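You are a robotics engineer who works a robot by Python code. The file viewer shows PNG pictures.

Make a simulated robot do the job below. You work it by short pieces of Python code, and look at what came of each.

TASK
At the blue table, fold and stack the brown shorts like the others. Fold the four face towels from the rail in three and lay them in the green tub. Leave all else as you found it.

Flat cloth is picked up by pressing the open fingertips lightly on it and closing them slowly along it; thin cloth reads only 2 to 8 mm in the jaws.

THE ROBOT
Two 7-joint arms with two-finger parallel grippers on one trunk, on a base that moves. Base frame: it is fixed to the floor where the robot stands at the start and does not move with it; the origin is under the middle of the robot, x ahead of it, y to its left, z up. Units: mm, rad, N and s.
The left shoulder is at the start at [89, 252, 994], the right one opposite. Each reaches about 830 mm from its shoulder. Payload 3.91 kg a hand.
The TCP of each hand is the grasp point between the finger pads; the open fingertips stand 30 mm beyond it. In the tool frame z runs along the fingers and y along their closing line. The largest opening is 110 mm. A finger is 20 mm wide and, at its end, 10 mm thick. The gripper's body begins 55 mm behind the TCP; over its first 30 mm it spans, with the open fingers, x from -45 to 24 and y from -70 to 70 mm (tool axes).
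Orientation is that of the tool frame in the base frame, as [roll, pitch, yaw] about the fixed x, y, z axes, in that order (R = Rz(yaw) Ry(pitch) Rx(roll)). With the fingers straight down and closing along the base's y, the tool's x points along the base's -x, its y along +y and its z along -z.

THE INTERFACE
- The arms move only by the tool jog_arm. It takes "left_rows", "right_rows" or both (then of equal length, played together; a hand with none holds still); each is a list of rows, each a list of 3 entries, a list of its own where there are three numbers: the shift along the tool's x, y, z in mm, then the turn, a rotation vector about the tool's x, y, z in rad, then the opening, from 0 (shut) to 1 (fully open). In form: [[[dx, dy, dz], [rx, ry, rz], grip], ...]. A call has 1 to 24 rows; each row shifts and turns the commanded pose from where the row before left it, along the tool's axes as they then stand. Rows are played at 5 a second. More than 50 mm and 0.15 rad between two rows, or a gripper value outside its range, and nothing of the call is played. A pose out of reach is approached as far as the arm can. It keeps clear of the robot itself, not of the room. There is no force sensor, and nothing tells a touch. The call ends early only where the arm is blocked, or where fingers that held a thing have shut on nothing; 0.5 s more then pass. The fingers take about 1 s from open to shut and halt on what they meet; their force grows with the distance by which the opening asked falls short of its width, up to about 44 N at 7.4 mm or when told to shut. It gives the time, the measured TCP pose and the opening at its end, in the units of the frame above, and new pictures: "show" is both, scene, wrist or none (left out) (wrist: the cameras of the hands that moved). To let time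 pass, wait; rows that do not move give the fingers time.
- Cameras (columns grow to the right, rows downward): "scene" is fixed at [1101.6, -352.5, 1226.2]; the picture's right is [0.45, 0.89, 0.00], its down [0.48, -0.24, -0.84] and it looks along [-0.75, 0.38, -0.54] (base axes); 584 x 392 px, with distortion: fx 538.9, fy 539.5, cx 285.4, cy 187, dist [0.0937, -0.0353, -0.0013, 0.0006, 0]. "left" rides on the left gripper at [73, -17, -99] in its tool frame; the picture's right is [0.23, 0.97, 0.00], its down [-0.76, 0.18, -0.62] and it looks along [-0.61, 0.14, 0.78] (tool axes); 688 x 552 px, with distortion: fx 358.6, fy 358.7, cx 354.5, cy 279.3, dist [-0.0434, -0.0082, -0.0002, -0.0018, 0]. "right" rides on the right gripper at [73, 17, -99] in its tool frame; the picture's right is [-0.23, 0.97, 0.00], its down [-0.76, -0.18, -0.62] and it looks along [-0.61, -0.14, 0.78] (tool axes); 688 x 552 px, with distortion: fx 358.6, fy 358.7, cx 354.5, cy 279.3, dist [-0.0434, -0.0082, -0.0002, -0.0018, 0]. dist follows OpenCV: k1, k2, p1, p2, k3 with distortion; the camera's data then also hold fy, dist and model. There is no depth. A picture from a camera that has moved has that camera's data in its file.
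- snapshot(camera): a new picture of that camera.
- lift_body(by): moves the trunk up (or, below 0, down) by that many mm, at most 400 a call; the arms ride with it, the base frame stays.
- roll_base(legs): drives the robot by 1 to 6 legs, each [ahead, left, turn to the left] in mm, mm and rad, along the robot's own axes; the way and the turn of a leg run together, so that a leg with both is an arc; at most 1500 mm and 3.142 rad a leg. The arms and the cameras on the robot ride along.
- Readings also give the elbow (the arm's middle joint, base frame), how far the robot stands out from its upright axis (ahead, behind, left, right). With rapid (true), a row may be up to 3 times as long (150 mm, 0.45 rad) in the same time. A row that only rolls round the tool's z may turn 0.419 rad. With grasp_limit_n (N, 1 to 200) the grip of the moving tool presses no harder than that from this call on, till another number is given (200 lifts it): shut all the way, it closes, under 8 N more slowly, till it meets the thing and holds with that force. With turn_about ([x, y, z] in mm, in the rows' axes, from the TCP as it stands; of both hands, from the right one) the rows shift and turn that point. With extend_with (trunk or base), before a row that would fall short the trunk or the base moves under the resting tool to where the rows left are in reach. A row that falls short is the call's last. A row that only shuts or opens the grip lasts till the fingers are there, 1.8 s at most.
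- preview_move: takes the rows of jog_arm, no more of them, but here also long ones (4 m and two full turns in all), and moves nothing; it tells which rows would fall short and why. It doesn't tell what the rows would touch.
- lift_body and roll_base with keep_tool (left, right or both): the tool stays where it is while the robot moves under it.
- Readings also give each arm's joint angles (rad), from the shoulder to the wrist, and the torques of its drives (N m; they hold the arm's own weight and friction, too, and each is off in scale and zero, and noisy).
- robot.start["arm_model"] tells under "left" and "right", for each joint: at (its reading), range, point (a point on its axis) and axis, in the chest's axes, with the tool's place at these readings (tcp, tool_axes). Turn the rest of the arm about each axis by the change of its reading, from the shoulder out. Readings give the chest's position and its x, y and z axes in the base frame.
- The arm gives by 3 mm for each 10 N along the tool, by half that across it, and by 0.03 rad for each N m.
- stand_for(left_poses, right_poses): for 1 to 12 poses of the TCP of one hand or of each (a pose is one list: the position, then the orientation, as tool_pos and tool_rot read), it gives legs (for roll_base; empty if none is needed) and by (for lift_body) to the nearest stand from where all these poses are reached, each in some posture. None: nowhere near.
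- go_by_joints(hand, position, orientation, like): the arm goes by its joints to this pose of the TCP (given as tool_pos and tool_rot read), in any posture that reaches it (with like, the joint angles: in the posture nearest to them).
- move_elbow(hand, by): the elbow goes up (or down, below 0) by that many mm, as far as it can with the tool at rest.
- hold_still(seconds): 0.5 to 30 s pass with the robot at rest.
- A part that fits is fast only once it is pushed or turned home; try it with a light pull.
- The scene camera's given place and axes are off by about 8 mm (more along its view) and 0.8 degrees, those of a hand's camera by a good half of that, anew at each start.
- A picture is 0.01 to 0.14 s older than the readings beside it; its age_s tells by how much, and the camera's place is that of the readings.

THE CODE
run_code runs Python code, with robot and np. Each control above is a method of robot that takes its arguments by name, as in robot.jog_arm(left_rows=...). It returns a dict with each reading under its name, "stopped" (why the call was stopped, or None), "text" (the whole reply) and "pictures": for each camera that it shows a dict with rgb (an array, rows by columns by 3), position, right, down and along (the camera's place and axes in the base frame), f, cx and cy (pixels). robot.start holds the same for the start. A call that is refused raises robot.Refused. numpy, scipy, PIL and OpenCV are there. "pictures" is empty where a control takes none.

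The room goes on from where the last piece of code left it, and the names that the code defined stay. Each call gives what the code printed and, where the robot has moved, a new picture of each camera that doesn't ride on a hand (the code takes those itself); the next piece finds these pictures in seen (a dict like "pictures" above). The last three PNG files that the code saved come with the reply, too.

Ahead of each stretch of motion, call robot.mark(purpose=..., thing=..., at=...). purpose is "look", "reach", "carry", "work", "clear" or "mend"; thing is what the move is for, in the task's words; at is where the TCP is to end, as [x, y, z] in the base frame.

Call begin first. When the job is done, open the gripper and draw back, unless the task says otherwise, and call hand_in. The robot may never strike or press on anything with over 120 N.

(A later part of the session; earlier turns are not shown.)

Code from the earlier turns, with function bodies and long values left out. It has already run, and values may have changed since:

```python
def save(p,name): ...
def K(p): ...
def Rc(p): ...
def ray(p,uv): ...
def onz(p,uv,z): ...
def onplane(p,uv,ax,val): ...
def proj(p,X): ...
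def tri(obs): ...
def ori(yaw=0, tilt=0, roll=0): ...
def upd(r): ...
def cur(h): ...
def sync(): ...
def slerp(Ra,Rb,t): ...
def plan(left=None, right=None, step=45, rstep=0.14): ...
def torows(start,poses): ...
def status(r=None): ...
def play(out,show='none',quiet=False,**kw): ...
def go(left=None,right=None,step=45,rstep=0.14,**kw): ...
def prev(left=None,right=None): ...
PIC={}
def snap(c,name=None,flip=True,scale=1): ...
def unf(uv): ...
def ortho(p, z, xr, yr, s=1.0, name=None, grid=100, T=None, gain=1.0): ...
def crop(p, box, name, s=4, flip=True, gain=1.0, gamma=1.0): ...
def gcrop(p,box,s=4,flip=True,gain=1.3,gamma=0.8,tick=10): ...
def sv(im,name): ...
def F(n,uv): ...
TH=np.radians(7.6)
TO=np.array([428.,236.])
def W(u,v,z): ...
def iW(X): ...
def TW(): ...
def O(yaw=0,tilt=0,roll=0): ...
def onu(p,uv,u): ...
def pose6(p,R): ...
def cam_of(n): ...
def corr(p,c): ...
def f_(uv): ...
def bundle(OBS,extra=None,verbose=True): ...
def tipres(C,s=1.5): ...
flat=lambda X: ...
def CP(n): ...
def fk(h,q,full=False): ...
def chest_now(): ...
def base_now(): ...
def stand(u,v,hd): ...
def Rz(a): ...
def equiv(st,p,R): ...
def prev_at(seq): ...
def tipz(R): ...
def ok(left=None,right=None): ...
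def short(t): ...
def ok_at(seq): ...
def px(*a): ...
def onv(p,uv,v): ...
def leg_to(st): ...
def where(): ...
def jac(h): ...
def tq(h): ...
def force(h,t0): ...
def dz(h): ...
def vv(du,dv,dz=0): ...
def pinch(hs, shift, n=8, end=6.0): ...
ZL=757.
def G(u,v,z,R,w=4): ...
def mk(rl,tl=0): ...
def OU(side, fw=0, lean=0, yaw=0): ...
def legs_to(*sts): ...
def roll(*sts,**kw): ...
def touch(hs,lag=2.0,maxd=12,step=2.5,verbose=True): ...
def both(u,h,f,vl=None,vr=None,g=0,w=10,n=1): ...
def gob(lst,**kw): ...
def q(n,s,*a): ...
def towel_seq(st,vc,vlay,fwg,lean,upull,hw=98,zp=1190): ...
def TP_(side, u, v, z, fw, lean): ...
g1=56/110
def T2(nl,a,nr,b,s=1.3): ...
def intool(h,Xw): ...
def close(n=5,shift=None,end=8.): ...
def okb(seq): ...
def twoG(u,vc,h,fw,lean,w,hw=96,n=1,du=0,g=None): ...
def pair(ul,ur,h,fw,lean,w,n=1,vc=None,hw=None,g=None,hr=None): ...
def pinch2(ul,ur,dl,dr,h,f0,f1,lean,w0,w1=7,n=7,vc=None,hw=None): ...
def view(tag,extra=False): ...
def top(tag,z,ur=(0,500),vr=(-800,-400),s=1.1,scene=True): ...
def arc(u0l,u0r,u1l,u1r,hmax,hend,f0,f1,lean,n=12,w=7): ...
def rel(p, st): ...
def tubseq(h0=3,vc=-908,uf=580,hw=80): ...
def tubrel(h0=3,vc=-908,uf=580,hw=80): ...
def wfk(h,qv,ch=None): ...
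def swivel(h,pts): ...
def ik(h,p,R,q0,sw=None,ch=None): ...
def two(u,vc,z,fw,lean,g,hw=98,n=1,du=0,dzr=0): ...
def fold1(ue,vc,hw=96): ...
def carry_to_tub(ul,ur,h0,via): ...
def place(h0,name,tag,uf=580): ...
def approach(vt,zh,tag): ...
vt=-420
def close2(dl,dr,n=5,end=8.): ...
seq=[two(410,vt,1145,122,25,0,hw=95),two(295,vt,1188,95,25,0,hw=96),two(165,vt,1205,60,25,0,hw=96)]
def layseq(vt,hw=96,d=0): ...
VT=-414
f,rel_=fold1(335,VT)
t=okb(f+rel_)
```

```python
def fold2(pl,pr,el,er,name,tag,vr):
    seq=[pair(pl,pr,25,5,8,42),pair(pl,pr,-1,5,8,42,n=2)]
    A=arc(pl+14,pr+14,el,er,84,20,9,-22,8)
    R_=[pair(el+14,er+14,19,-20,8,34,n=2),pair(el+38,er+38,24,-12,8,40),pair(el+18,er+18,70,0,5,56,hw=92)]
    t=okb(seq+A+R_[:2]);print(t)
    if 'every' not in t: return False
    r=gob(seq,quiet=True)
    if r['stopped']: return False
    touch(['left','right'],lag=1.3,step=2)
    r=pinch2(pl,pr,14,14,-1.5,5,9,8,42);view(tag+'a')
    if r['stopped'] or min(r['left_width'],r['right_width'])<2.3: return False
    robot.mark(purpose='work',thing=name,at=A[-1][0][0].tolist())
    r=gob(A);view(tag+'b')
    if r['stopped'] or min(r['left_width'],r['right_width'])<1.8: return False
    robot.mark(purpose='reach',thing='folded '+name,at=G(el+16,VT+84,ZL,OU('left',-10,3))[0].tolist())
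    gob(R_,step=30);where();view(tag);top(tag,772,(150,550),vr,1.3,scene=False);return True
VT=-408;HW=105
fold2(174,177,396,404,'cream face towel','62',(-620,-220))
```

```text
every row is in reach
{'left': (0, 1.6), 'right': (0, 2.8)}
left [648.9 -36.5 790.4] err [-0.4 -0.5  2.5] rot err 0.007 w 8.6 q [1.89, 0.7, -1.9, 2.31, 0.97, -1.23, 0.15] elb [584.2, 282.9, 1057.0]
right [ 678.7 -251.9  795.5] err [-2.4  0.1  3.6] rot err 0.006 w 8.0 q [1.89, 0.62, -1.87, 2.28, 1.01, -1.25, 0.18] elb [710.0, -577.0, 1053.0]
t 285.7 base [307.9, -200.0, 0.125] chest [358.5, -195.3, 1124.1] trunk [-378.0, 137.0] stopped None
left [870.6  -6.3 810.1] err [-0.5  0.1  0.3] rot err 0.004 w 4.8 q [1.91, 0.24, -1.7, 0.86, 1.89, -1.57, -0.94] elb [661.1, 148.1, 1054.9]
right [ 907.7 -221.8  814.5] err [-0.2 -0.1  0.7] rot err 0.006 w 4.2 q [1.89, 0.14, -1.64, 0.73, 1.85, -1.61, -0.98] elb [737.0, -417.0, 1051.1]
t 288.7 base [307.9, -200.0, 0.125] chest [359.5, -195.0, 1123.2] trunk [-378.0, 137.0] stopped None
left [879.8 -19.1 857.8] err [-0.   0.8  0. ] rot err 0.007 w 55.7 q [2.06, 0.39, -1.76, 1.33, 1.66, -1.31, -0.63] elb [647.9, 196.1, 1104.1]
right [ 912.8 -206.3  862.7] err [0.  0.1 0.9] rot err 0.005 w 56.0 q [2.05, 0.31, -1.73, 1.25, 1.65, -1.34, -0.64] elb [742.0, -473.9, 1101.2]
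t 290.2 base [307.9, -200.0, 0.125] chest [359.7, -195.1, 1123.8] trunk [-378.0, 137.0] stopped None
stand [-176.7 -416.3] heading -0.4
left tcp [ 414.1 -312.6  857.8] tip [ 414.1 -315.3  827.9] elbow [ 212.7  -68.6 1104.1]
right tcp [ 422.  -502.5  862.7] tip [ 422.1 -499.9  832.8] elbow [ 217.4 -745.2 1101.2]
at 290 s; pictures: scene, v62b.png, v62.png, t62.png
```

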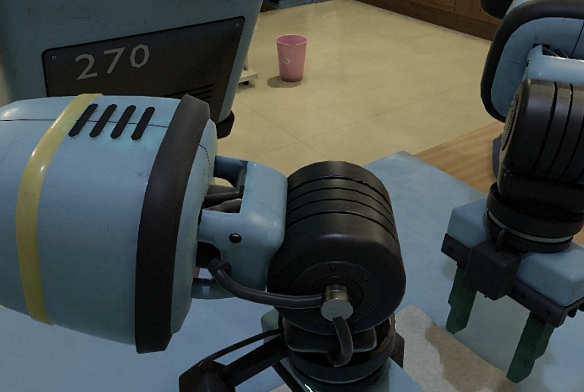

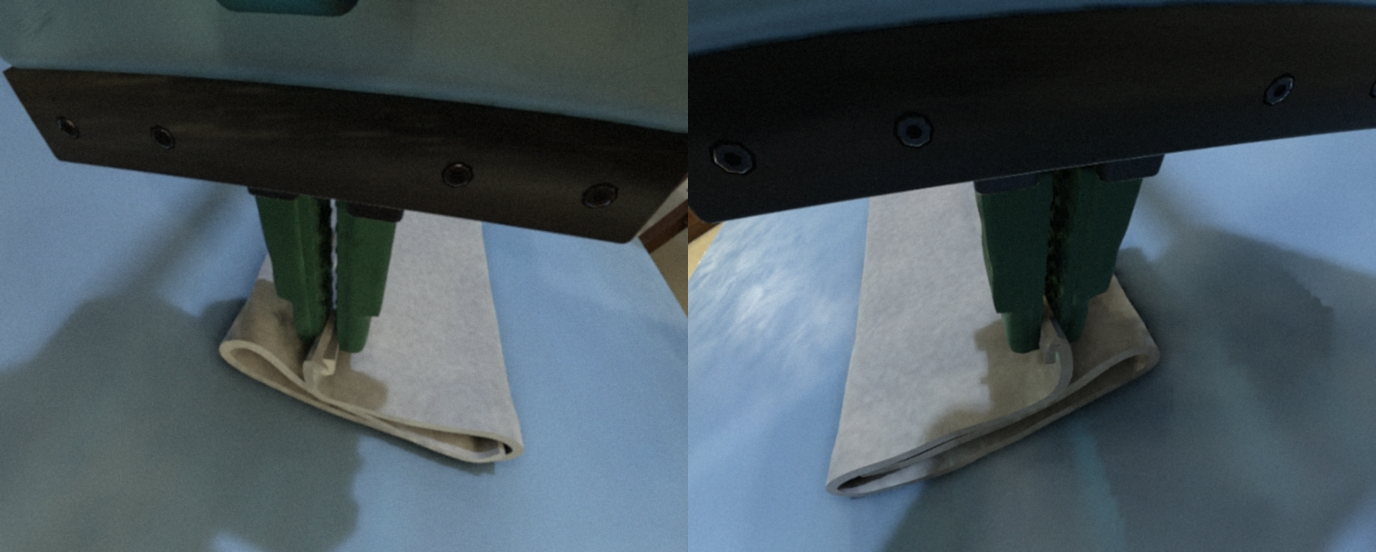

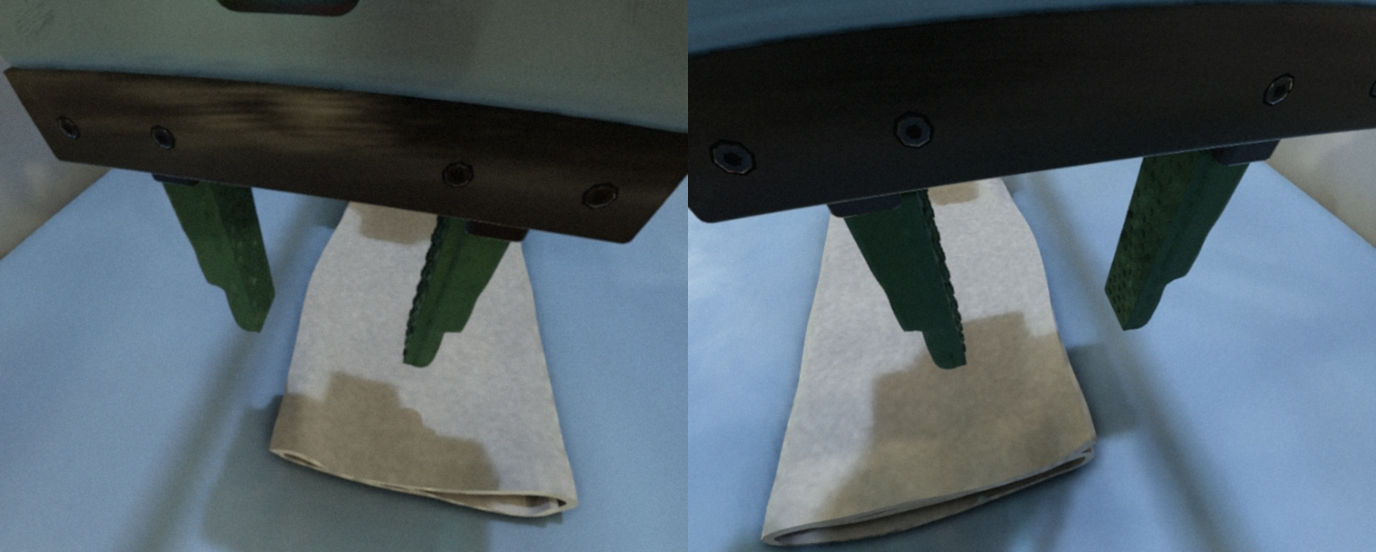

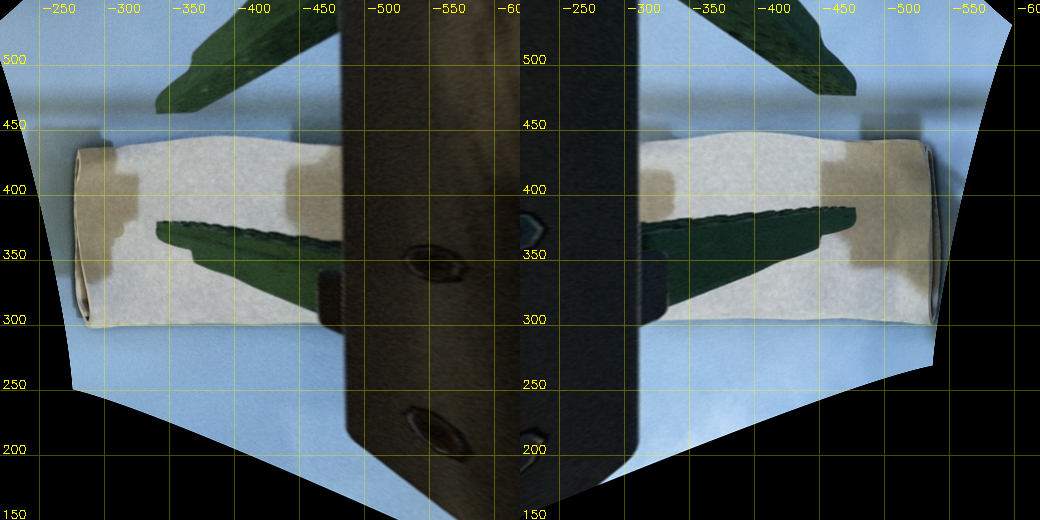

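```python
def grab(ul,ur,tag):
    seq=[pair(ul,ur,26,-10,3,58),pair(ul,ur,-1,-10,3,58,n=2)]
    t=okb(seq+[pair(ul-19,ur-19,0,-14,3,14)]);print(t)
    if 'every' not in t: return False
    r=gob(seq,quiet=True)
    if r['stopped']: return False
    touch(['left','right'],lag=0.9,step=2)
    r=pinch2(ul,ur,-19,-19,-1,-10,-14,3,58,12,n=9);view(tag)
    return (not r['stopped']) and min(r['left_width'],r['right_width'])>7.5
VT=-408;HW=84
sT=stand(-92,-762,-7)
if grab(417,421,'63'):
    robot.mark(purpose='carry',thing='folded cream face towel',at=G(534,-824,ZL+46,OU('left',-8,3))[0].tolist())
    okc=carry_to_tub(398,402,36,[stand(-118,-640,-4)]);print(okc)
    view('64')
```

```text
every row is in reach
{'left': (0, 1.0), 'right': (0, 1.4)}
left [872.3 -30.6 793.9] err [-0.  -0.6  5.2] rot err 0.005 w 9.3 q [1.92, 0.22, -1.77, 0.98, 1.78, -1.44, -0.83] elb [663.1, 141.2, 1058.9]
right [ 898.6 -198.7  798.5] err [-0.3  0.4  5.8] rot err 0.007 w 9.0 q [1.91, 0.14, -1.74, 0.9, 1.78, -1.47, -0.84] elb [738.0, -417.9, 1056.0]
t 294.3 base [307.9, -200.0, 0.125] chest [358.2, -195.2, 1123.8] trunk [-378.0, 137.0] stopped None
every row is in reach every row is in reach
left [ 792.9 -139.3 1003.7] err [-0.4  0.5 -0.8] rot err 0.006 w 8.3 q [2.39, 0.25, -1.71, 1.88, 1.41, -1.44, 0.18] elb [650.1, 152.0, 1211.9]
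right [ 837.  -305.  1008.3] err [-0.1  0.3 -0.2] rot err 0.007 w 8.3 q [2.37, 0.82, -1.7, 2.09, 1.41, -1.32, -0.39] elb [677.0, -632.0, 1181.9]
t 297.6 base [308.0, -200.0, 0.125] chest [360.0, -194.9, 1122.6] trunk [-378.0, 137.0] stopped None
stand [-176.6 -416.3] heading -0.4
left tcp [ 312.1 -420.3 1003.7] tip [ 324.8 -420.5  976.5] elbow [ 209.  -112.6 1211.9]
right tcp [ 333.9 -590.3 1008.3] tip [ 346.2 -587.2  981.2] elbow [ 132.  -893.3 1181.9]
stand [ -87.9 -764.1] heading -6.9
left tcp [ 395.5 -820.7 1003.9] tip [ 408.2 -822.4  976.8] elbow [ 327.3 -503.6 1212. ]
right tcp [ 397.1 -992.2 1007.6] tip [ 409.7 -990.6  980.4] elbow [  162.7 -1269.8  1182. ]
t 302.0 stopped None 8.3 8.3
True
at 303 s; pictures: scene, v63.png, v64.png
```

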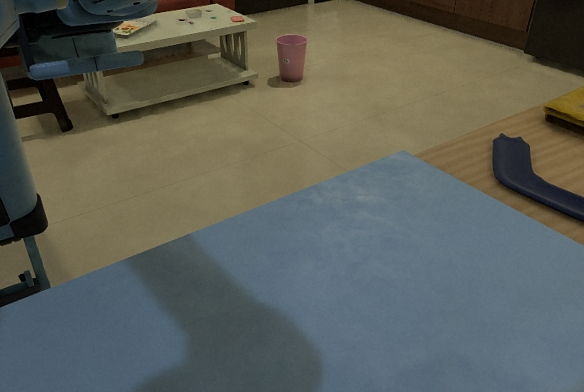

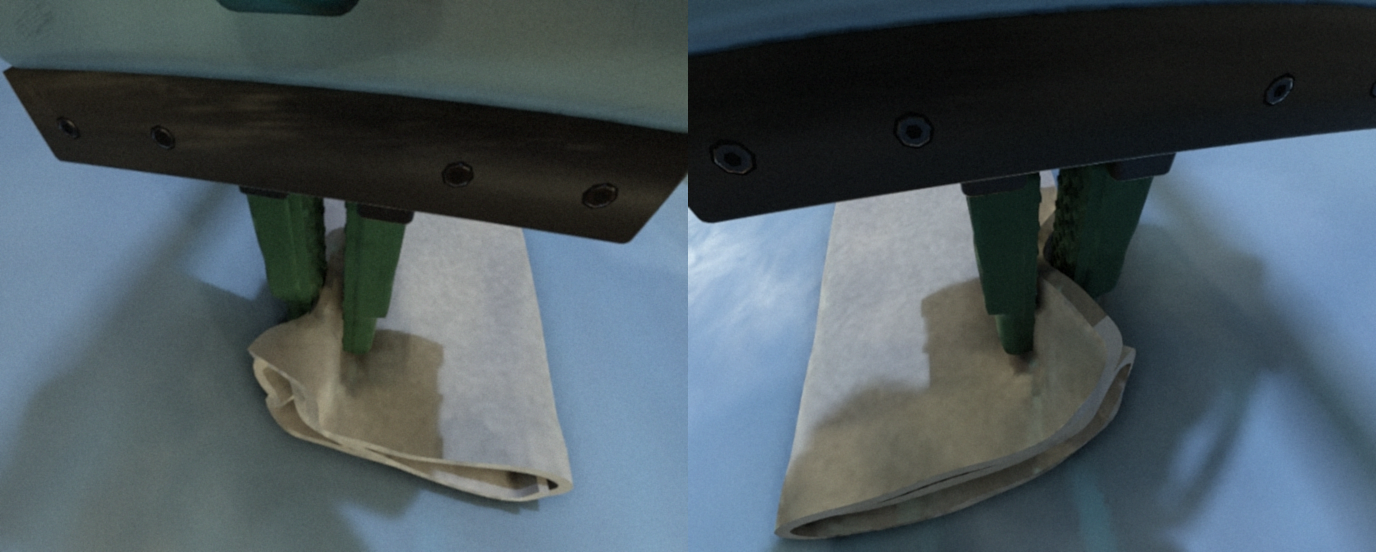

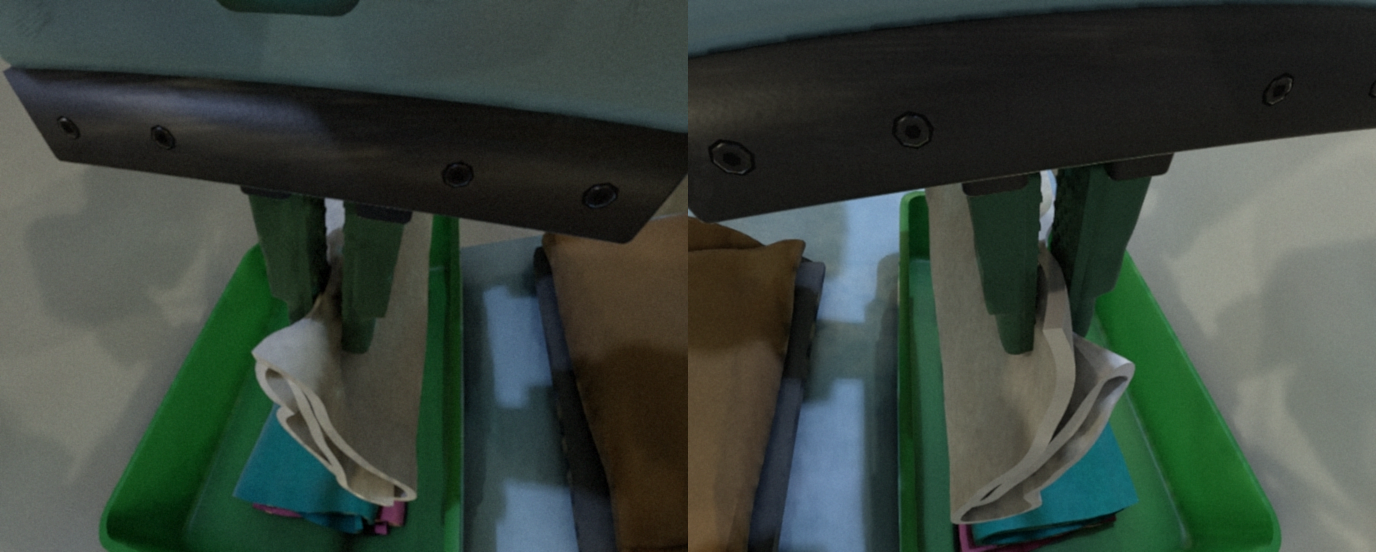

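```python
print('teal far corners',T2('L54',(250,495),'R54',(347,250),1),T2('L54',(328,262),'R54',(431,497),1))
print('pink far corners',T2('L41',(268,505),'R41',(334,260),1),T2('L41',(333,269),'R41',(420,511),1))
place(36,'cream face towel','65')
```

```text
teal far corners (array([ 582.5, -783.6,  796.2]), [array([4.2, 1.5]), array([ 2.8, -0.8])]) (array([  585. , -1034.1,   790.2]), [array([2.1, 0.8]), array([ 3.5, -1. ])])
pink far corners (array([ 570.2, -784.2,  784.6]), [array([3.7, 1.3]), array([ 2.4, -0.7])]) (array([  580.4, -1035. ,   778.3]), [array([1.8, 0.6]), array([ 3. , -0.8])])
every row is in reach
left [1069.1 -508.9  835.4] err [-1.1 -0.9  0.6] rot err 0.006 w 8.3 q [1.95, -0.11, -1.68, 0.53, 1.73, -1.48, -0.82] elb [830.8, -340.9, 1070.0]
right [1094.3 -677.1  839.4] err [-0.5  0.3  0.6] rot err 0.013 w 8.3 q [1.99, 0.19, -1.74, 0.71, 1.75, -1.49, -1.18] elb [844.0, -810.9, 1081.2]
t 306.9 base [441.9, -533.2, 0.013] chest [491.2, -531.5, 1122.9] trunk [-377.0, 137.0] stopped None
left [ 985.4 -519.4  971.5] err [-0.2 -0.1  0.5] rot err 0.002 w 69.4 q [2.34, 0.23, -1.79, 1.67, 1.43, -1.33, 0.0] elb [824.9, -227.0, 1195.0]
right [1009.6 -688.2  976.2] err [-0.6  0.5  1.2] rot err 0.005 w 70.1 q [2.33, 0.7, -1.79, 1.84, 1.44, -1.23, -0.52] elb [781.8, -971.1, 1177.3]
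t 310.7 base [441.9, -533.2, 0.013] chest [491.5, -531.4, 1123.0] trunk [-377.0, 137.0] stopped None
stand [ -88.  -764.3] heading -6.9
left tcp [ 452.6 -822.5  971.5] tip [ 463.8 -824.1  943.7] elbow [ 332.2 -511.4 1195. ]
right tcp [ 454.3 -993.   976.2] tip [ 465.6 -991.5  948.5] elbow [  191.  -1243.3  1177.3]
at 311 s; pictures: scene, v65a.png, v65.png, t65.png
```

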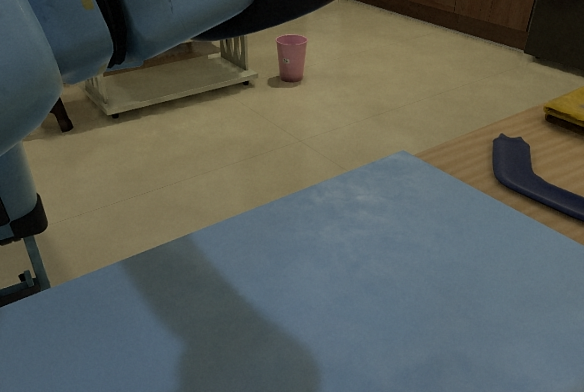

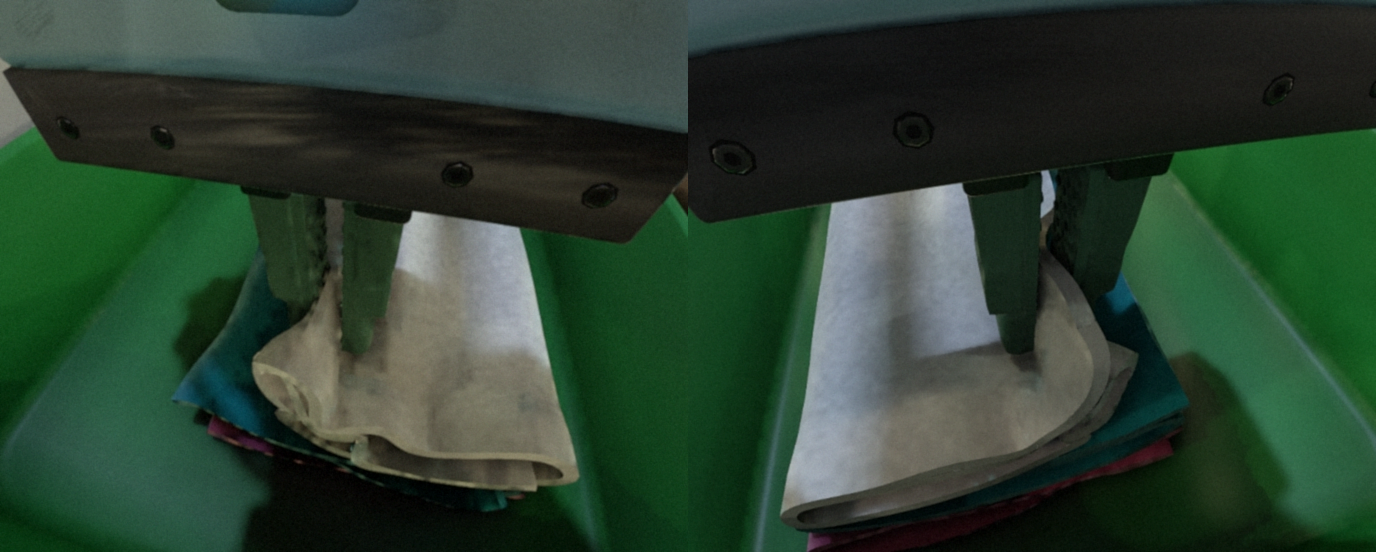

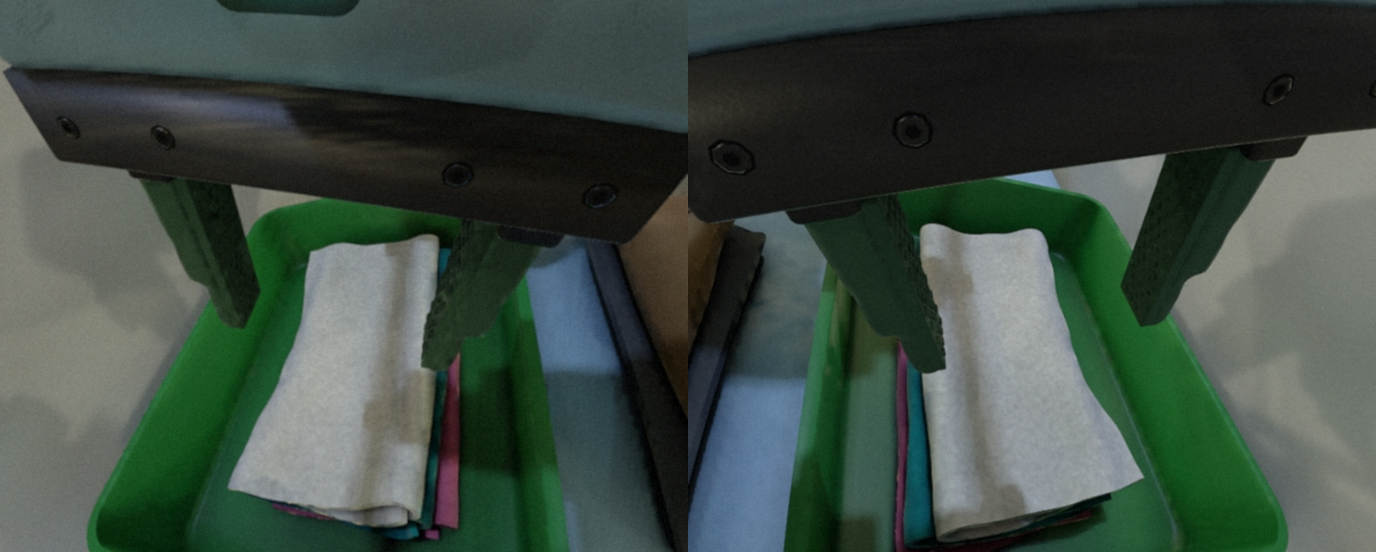

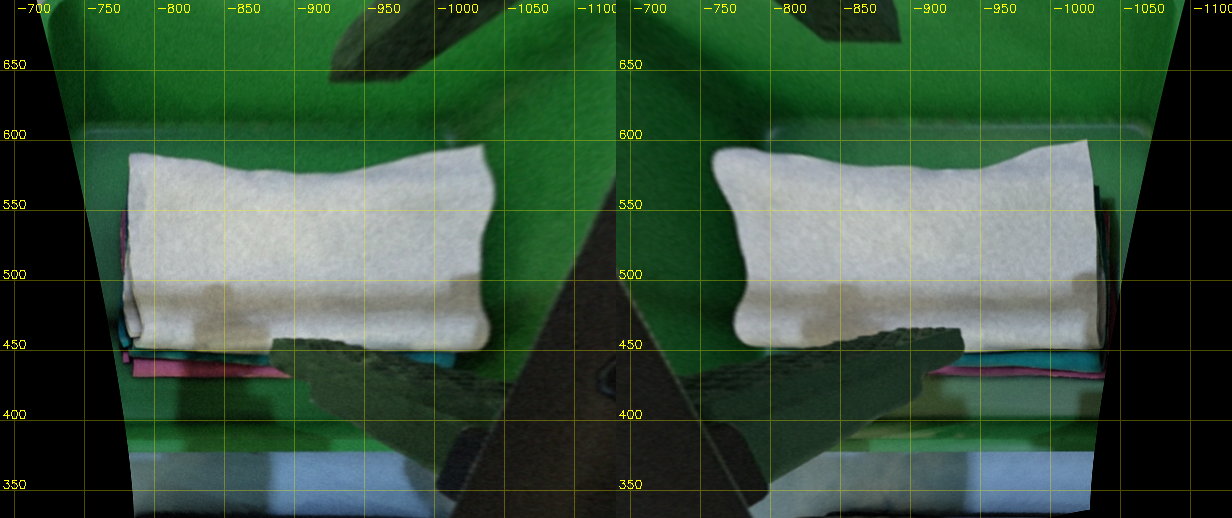

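```python
import inspect
status()
s=robot.snapshot(camera='scene')
from PIL import Image
Image.fromarray(s['pictures']['scene']['rgb']).resize((1168,784),Image.LANCZOS).save('sc.png')
```

```text
left [ 985.4 -519.4  971.5] err [-0.2 -0.1  0.5] rot err 0.002 w 69.4 q [2.34, 0.23, -1.79, 1.67, 1.43, -1.33, 0.0] elb [824.9, -227.0, 1195.0]
right [1009.6 -688.2  976.2] err [-0.6  0.5  1.2] rot err 0.005 w 70.1 q [2.33, 0.7, -1.79, 1.84, 1.44, -1.23, -0.52] elb [781.8, -971.1, 1177.3]
t 310.7 base [441.9, -533.2, 0.013] chest [491.5, -531.4, 1123.0] trunk [-377.0, 137.0] stopped None
at 311 s; pictures: sc.png
```

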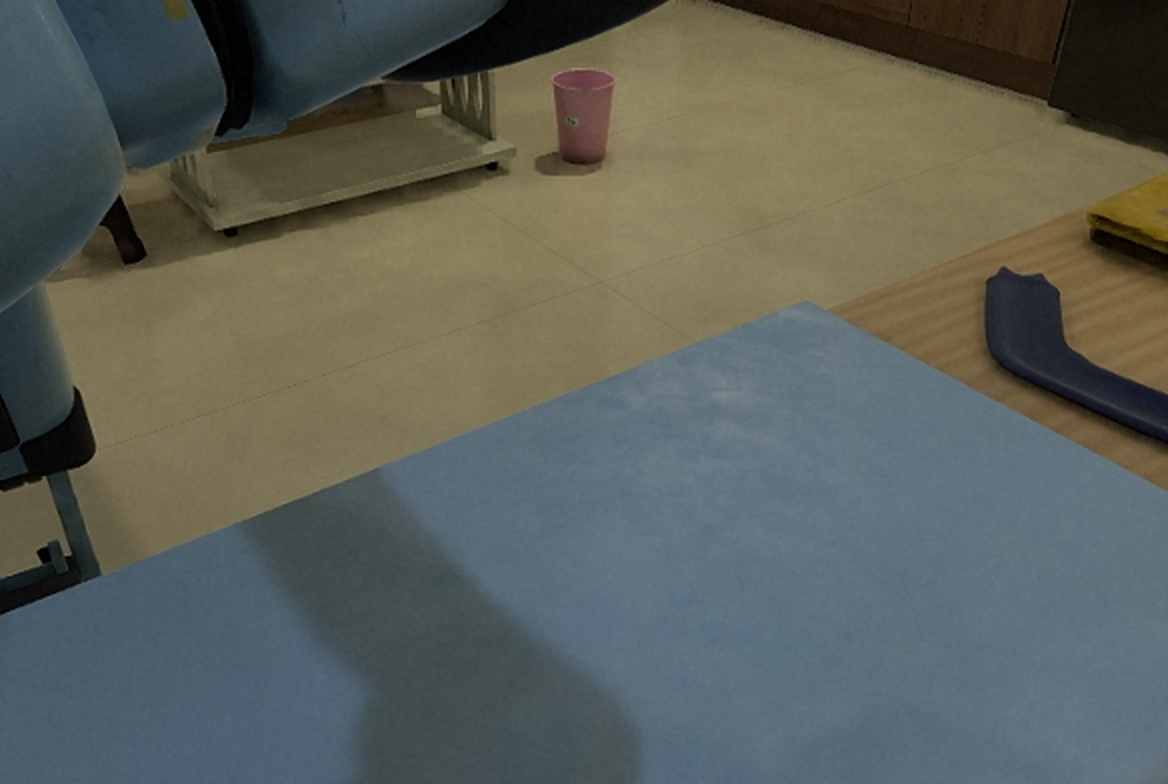

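```python
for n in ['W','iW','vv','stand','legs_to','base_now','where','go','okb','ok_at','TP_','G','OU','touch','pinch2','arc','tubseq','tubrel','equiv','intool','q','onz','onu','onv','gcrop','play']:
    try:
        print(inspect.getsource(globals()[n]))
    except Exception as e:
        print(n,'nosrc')
where();view('o0')
```

```text
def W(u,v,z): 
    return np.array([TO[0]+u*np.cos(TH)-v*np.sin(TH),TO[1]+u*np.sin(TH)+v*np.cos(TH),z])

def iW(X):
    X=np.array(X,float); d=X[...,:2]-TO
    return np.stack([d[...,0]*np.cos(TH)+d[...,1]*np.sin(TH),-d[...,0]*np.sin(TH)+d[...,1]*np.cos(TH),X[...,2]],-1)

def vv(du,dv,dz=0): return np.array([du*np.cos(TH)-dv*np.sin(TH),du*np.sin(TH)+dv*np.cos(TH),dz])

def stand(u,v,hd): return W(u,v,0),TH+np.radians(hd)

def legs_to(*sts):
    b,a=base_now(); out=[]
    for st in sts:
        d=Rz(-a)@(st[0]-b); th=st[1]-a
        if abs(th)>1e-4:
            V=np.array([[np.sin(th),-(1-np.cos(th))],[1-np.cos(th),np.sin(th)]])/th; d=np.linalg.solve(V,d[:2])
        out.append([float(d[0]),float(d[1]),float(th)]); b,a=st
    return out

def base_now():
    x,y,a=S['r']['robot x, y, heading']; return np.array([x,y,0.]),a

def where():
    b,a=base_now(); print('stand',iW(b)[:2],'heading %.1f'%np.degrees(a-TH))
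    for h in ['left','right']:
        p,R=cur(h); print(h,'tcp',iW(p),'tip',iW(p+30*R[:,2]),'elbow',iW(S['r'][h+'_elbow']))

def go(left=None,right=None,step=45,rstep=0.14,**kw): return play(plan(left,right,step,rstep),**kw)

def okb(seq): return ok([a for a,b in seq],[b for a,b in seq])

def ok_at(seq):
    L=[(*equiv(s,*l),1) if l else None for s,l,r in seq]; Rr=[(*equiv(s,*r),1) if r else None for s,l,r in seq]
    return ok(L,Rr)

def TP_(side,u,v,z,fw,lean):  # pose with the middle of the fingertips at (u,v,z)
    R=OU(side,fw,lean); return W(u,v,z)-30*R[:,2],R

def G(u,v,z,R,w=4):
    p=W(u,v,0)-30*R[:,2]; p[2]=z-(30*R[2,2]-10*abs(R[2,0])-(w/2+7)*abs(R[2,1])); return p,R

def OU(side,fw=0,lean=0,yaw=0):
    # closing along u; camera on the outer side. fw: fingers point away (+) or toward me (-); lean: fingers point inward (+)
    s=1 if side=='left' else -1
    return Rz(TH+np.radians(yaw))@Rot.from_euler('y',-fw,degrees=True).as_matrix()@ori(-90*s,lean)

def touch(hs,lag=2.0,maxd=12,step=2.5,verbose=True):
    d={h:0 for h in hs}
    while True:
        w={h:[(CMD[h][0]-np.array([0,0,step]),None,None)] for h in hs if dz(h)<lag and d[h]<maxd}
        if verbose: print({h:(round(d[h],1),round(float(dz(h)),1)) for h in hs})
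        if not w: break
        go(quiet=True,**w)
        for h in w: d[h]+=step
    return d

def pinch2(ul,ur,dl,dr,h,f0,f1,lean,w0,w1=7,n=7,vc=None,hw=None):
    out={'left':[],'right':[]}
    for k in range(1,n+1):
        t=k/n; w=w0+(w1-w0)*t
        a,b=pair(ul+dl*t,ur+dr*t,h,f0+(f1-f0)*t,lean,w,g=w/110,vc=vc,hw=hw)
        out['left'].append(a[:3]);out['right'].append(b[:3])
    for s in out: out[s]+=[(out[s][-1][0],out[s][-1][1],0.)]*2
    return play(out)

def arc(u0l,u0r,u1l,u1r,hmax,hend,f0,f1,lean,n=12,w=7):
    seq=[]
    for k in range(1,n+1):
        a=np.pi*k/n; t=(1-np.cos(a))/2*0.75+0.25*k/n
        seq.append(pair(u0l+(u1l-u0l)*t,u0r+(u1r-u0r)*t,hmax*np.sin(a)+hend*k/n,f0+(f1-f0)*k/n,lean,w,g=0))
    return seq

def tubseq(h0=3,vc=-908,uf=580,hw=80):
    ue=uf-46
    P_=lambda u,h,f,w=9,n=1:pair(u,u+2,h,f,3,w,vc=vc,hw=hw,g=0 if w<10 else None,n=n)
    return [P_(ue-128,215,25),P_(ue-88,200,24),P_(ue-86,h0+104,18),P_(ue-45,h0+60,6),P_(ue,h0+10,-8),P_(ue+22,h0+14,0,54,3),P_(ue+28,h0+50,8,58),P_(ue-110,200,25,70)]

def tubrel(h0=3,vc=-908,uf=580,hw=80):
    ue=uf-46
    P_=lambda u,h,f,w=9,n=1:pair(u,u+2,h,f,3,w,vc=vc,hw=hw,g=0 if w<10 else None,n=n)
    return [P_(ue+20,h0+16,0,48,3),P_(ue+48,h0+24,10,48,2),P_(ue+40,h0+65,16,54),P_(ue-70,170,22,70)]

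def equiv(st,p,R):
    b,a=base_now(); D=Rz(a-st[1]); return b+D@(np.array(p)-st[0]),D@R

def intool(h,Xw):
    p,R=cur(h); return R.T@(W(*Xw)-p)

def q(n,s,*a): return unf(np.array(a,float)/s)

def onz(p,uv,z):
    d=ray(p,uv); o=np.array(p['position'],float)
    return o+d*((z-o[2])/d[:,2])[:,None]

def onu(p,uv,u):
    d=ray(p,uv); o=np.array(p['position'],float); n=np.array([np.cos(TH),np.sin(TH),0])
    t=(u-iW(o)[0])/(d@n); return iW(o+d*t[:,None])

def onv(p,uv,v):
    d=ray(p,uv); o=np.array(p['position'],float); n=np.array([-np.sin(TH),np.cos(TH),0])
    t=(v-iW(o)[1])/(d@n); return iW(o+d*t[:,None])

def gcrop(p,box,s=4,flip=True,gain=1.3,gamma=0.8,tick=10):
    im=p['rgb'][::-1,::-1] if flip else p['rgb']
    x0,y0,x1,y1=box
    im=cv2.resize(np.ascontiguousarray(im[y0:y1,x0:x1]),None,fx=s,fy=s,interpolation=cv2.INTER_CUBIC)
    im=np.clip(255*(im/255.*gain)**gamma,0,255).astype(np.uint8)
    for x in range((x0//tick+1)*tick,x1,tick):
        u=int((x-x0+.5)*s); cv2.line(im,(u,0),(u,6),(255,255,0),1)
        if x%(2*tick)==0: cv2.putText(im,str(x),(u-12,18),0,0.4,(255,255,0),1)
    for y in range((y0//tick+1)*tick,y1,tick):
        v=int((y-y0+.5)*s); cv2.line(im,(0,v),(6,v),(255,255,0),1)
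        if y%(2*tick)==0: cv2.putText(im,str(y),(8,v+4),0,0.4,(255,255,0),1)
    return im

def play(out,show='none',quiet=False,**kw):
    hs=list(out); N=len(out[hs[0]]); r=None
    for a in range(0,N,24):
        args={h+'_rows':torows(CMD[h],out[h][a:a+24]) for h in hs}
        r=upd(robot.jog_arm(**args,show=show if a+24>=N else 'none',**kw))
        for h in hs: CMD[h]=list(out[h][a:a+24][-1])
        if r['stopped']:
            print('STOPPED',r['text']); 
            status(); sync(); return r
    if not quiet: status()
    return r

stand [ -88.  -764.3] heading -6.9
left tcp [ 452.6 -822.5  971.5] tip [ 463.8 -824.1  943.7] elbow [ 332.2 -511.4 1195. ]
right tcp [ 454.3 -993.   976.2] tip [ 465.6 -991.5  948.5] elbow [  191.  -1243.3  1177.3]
at 311 s; pictures: vo0.png
```

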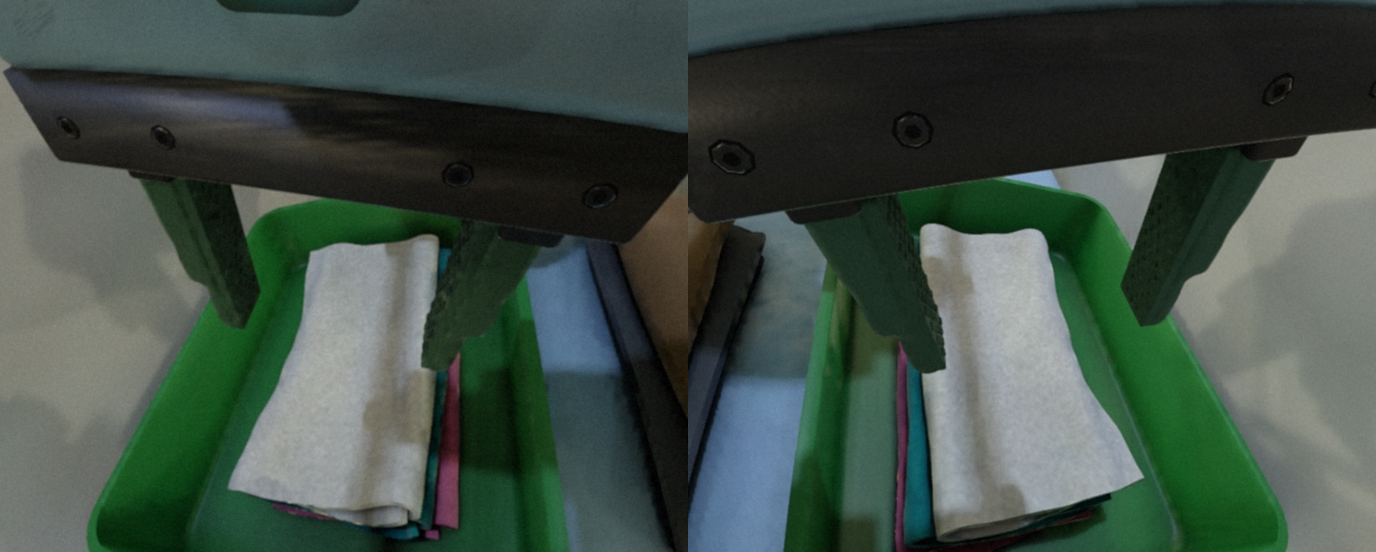

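```python
print(list(PIC.keys()))
print(TO,TH,iW([1101.6,-352.5,1226.2]))
for k in list(PIC.keys()):
    if k[0]=='R':
        p=PIC[k]; print(k, np.round(iW(p['position'])), np.round(Rz(-TH)@np.array(p['along']),2))
```

```text
['L1', 'R1', 'L0', 'R0', 'S0', 'L2', 'R2', 'R3', 'L4', 'R4', 'L5', 'R5', 'L6', 'R6', 'L7', 'R7', 'L8', 'R8', 'L9', 'R9', 'L10', 'R10', 'L11', 'R11', 'L12', 'R12', 'L13', 'R13', 'L14', 'R14', 'L15', 'R15', 'L16', 'R16', 'L17', 'R17', 'L18', 'R18', 'L19', 'R19', 'S19', 'L20', 'R20', 'L21', 'R21', 'L22', 'R22', 'L23', 'R23', 'L24', 'R24', 'L25', 'R25', 'S25', 'L26', 'R26', 'L27', 'R27', 'L28', 'R28', 'S28', 'L29', 'R29', 'S29', 'L30', 'R30', 'S30', 'L31', 'R31', 'L32', 'R32', 'S32', 'L33', 'R33', 'L34', 'R34', 'S34', 'L35', 'R35', 'S35', 'L36', 'R36', 'S36', 'L37', 'R37', 'S37', 'L38', 'R38', 'S38', 'L39', 'R39', 'S39', 'L40', 'R40', 'S40', 'L41', 'R41', 'S41', 'L42', 'R42', 'S42', 'L43', 'R43', 'S43', 'L44', 'R44', 'S44', 'L45', 'R45', 'S45', 'L46', 'R46', 'S46', 'L47', 'R47', 'S47', 'L48', 'R48', 'S48', 'L49', 'R49', 'S49', 'L50', 'R50', 'S50', 'L51', 'R51', 'S51', 'L52', 'R52', 'S52', 'L53', 'R53', 'S53', 'L54a', 'R54a', 'S54a', 'L54', 'R54', 'S54', 'L55', 'R55', 'S55', 'L56', 'R56', 'S56', 'L57', 'R57', 'S57', 'L58', 'R58', 'S58', 'L59', 'R59', 'S59', 'L60', 'R60', 'S60', 'L61', 'R61', 'S61', 'L62a', 'R62a', 'S62a', 'L62b', 'R62b', 'S62b', 'L62', 'R62', 'S62', 'L63', 'R63', 'S63', 'L64', 'R64', 'S64', 'L65a', 'R65a', 'S65a', 'L65', 'R65', 'S65', 'Lo0', 'Ro0', 'So0']
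[428. 236.] 0.13264502315156904 [ 589.8 -672.4 1226.2]
R1 [-166. -471. 1236.] [ 0.8 -0.3 -0.5]
R0 [-132. -432.  995.] [ 0.6 -0.2 -0.8]
R2 [ -13. -638. 1158.] [-0.2  0.6 -0.8]
R3 [ -22. -510. 1081.] [-0.4 -0.7 -0.6]
R4 [  21. -621.  937.] [ 0.6 -0.1 -0.8]
R5 [  21. -622.  892.] [ 0.6 -0.1 -0.8]
R6 [  22. -604.  892.] [ 0.6 -0.1 -0.8]
R7 [  21. -466. 1059.] [ 0.6 -0.1 -0.8]
R8 [  14. -203. 1059.] [ 0.6 -0.1 -0.8]
R9 [ 20. -40. 902.] [ 0.6 -0.2 -0.8]
R10 [  19. -298. 1079.] [ 0.7 -0.  -0.7]
R11 [ 386. -428.  947.] [ 0.2  0.8 -0.6]
R12 [ 525. -420.  877.] [ 0.1  0.8 -0.6]
R13 [ 515. -420.  878.] [ 0.   0.8 -0.6]
R14 [ 365. -420.  992.] [ 0.3  0.8 -0.6]
R15 [   5. -420.  882.] [ 0.4  0.8 -0.5]
R16 [ 147. -404. 1042.] [ 0.2  0.7 -0.7]
R17 [ 259. -384.  892.] [ 0.   0.7 -0.7]
R18 [ 249. -384.  892.] [-0.   0.7 -0.7]
R19 [ 150. -384. 1158.] [ 0.1  0.7 -0.7]
R20 [ 249. -834. 1158.] [ 0.2  0.7 -0.7]
R21 [   21. -1109.  1155.] [ 0.1  0.7 -0.7]
R22 [  289. -1108.   929.] [-0.1  0.7 -0.7]
R23 [  172. -1095.  1091.] [ 0.2  0.7 -0.7]
R24 [ 378. -907.  966.] [0.2 0.9 0.4]
R25 [ 462. -900. 1030.] [0.2 0.9 0.4]
R26 [ 461. -900. 1033.] [0.2 0.9 0.4]
R27 [ 207. -897. 1159.] [0.4 0.9 0.2]
R28 [  57. -872. 1229.] [ 0.5  0.9 -0.1]
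R29 [ 353. -817.  966.] [ 0.3  0.9 -0.4]
R30 [ 392. -812.  942.] [ 0.4  0.9 -0.3]
R31 [ 232. -812.  843.] [ 0.4  0.9 -0.3]
R32 [ 141. -786.  987.] [ 0.2  0.7 -0.7]
R33 [ 102. -785.  881.] [ 0.2  0.7 -0.7]
R34 [ 104. -785.  878.] [ 0.2  0.7 -0.7]
R35 [ 377. -785.  900.] [-0.1  0.7 -0.7]
R36 [ 359. -779.  968.] [ 0.1  0.7 -0.7]
R37 [ 372. -749.  894.] [ 0.   0.7 -0.8]
R38 [ 364. -748.  893.] [-0.1  0.7 -0.8]
R39 [  337. -1068.  1086.] [ 0.4  0.7 -0.6]
R40 [  536. -1067.   903.] [ 0.   0.7 -0.8]
R41 [  404. -1068.  1056.] [ 0.4  0.7 -0.6]
R42 [  380. -1181.   972.] [0.2 0.9 0.4]
R43 [  456. -1176.  1047.] [0.2 0.9 0.4]
R44 [  454. -1176.  1050.] [0.2 0.9 0.4]
R45 [  194. -1051.  1225.] [ 0.5  0.9 -0.1]
R46 [ 130. -754. 1225.] [ 0.3  0.9 -0.1]
R47 [ 391. -739.  942.] [ 0.4  0.9 -0.3]
R48 [ 170. -703.  987.] [ 0.2  0.7 -0.7]
R49 [ 141. -698.  878.] [ 0.2  0.7 -0.7]
R50 [ 422. -698.  902.] [-0.1  0.7 -0.7]
R51 [ 395. -680.  953.] [ 0.1  0.7 -0.7]
R52 [ 406. -665.  894.] [-0.1  0.7 -0.8]
R53 [  337. -1073.  1087.] [ 0.4  0.6 -0.6]
R54a [  536. -1072.   919.] [ 0.1  0.7 -0.8]
R54 [  404. -1073.  1056.] [ 0.4  0.7 -0.6]
R55 [ 251. -671. 1056.] [ 0.3  0.7 -0.6]
R56 [ 381. -639.  977.] [0.2 0.9 0.4]
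R57 [ 454. -631. 1045.] [0.2 0.9 0.4]
R58 [ 457. -631. 1048.] [0.2 0.9 0.4]
R59 [  83. -636. 1232.] [ 0.5  0.9 -0.1]
R60 [ 405. -636.  942.] [ 0.4  0.9 -0.3]
R61 [ 186. -605.  988.] [ 0.2  0.7 -0.7]
R62a [ 155. -603.  879.] [ 0.2  0.7 -0.7]
R62b [ 433. -603.  901.] [-0.1  0.7 -0.7]
R62 [ 405. -584.  954.] [ 0.1  0.7 -0.7]
R63 [ 416. -571.  894.] [-0.   0.7 -0.8]
R64 [  343. -1070.  1086.] [ 0.4  0.7 -0.6]
R65a [  536. -1071.   935.] [ 0.   0.6 -0.8]
R65 [  404. -1071.  1057.] [ 0.4  0.7 -0.6]
Ro0 [  404. -1071.  1057.] [ 0.4  0.7 -0.6]
at 311 s; pictures: none, as the robot has not moved
```

```python
sv(np.hstack([gcrop(PIC['R59'],(0,0,688,552),1.2,tick=50),gcrop(PIC['R56'],(0,0,688,552),1.2,tick=50)]),'a')
sv(np.hstack([gcrop(PIC['L56'],(0,0,688,552),1.2,tick=50),gcrop(PIC['R57'],(0,0,688,552),1.2,tick=50)]),'b')
```

```text
at 311 s; pictures: a.png, b.png
```

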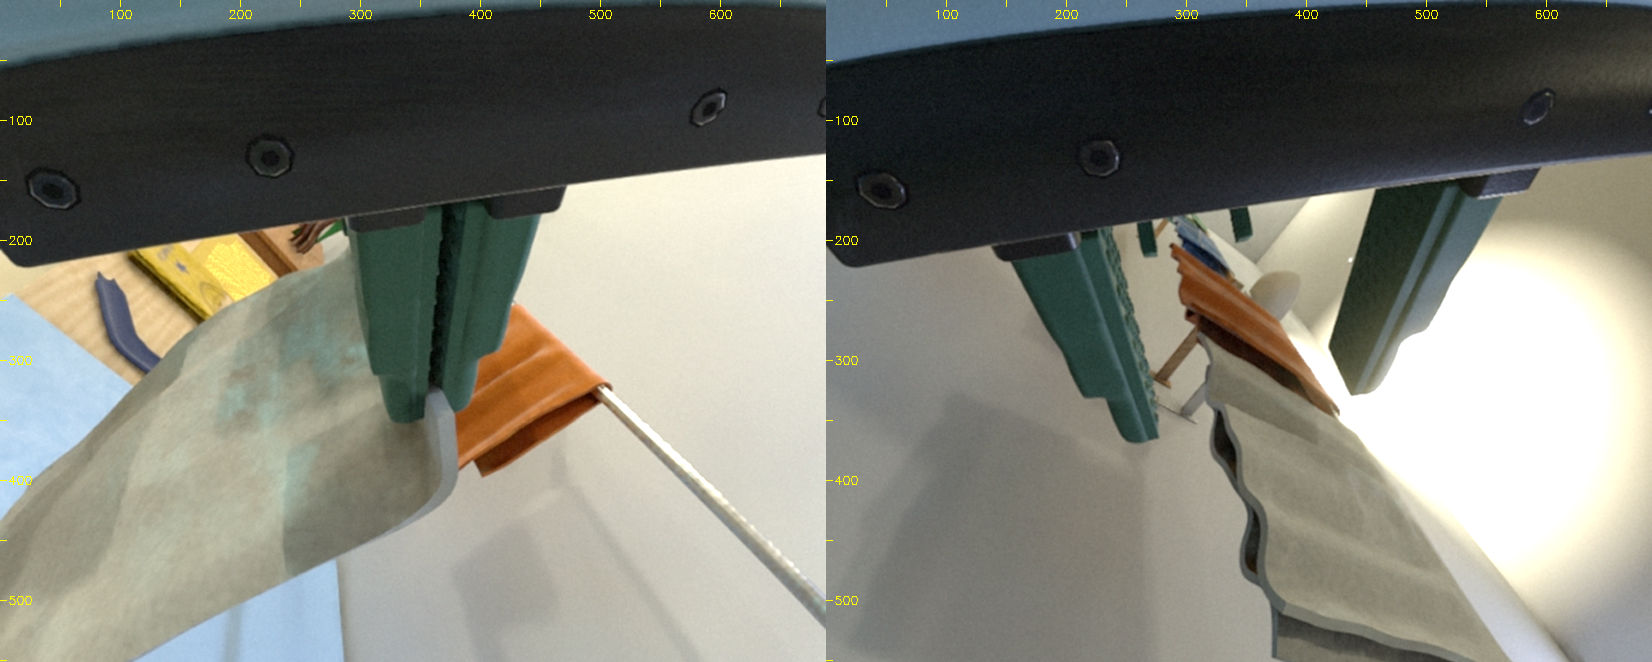

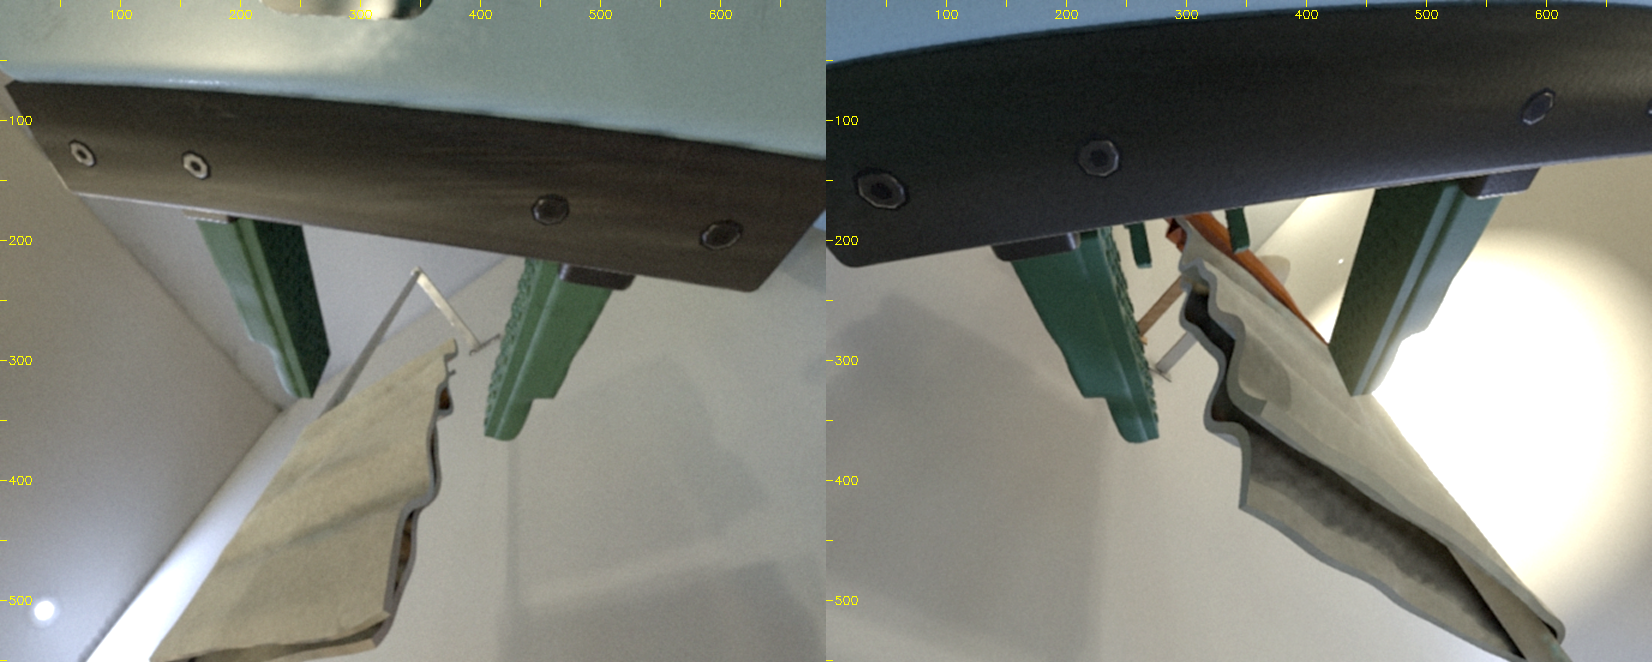

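```python
vt=-138
robot.mark(purpose='reach',thing='orange face towel on the rail',at=W(490,vt+91,1110).tolist())
r=roll(stand(-115,-640,-4),stand(-290,-160,0))
if not r['stopped']:
    pre=[two(275,vt-20,985,62,5,0.6,hw=92),two(335,vt,1010,116,8,g1,hw=96),two(428,vt,1105-62,135,25,g1)]
    t=okb(pre+[two(503,vt,1122,140,25,g1,hw=90)]);print(t)
    if 'every' in t:
        r=gob(pre[:2]);where();view('66')
```

```text
stand [-292.5 -166.5] heading 0.1
left tcp [ 250.2 -160.6  971. ] tip [ 261.4 -160.9  943.2] elbow [  94.5  134.8 1195. ]
right tcp [ 271.6 -330.2  975.8] tip [ 282.6 -327.4  948. ] elbow [  38.9 -608.7 1177.2]
t 316.8 stopped None 69.4 70.1
every row is in reach
left [738.  240.  997.5] err [-0.6  0.7  0.5] rot err 0.004 w 57.6 q [2.04, 0.54, -2.17, 1.88, -0.77, -1.58, 0.57] elb [468.2, 481.0, 1087.0]
right [764.6  41.  996.9] err [-0.5  0.3 -0.1] rot err 0.005 w 57.0 q [2.03, 0.38, -2.15, 1.81, -0.7, -1.63, 0.53] elb [585.3, -264.9, 1083.2]
t 319.8 base [160.0, 32.5, 0.134] chest [207.7, 41.1, 1122.8] trunk [-378.0, 137.0] stopped None
stand [-292.6 -166.3] heading 0.1
left tcp [307.8 -37.  997.5] tip [ 334.6  -41.2 1010.4] elbow [  72.2  237.5 1087. ]
right tcp [ 307.9 -237.8  996.9] tip [ 334.6 -233.7 1009.9] elbow [  89.7 -517.3 1083.2]
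at 320 s; pictures: scene, v66.png
```

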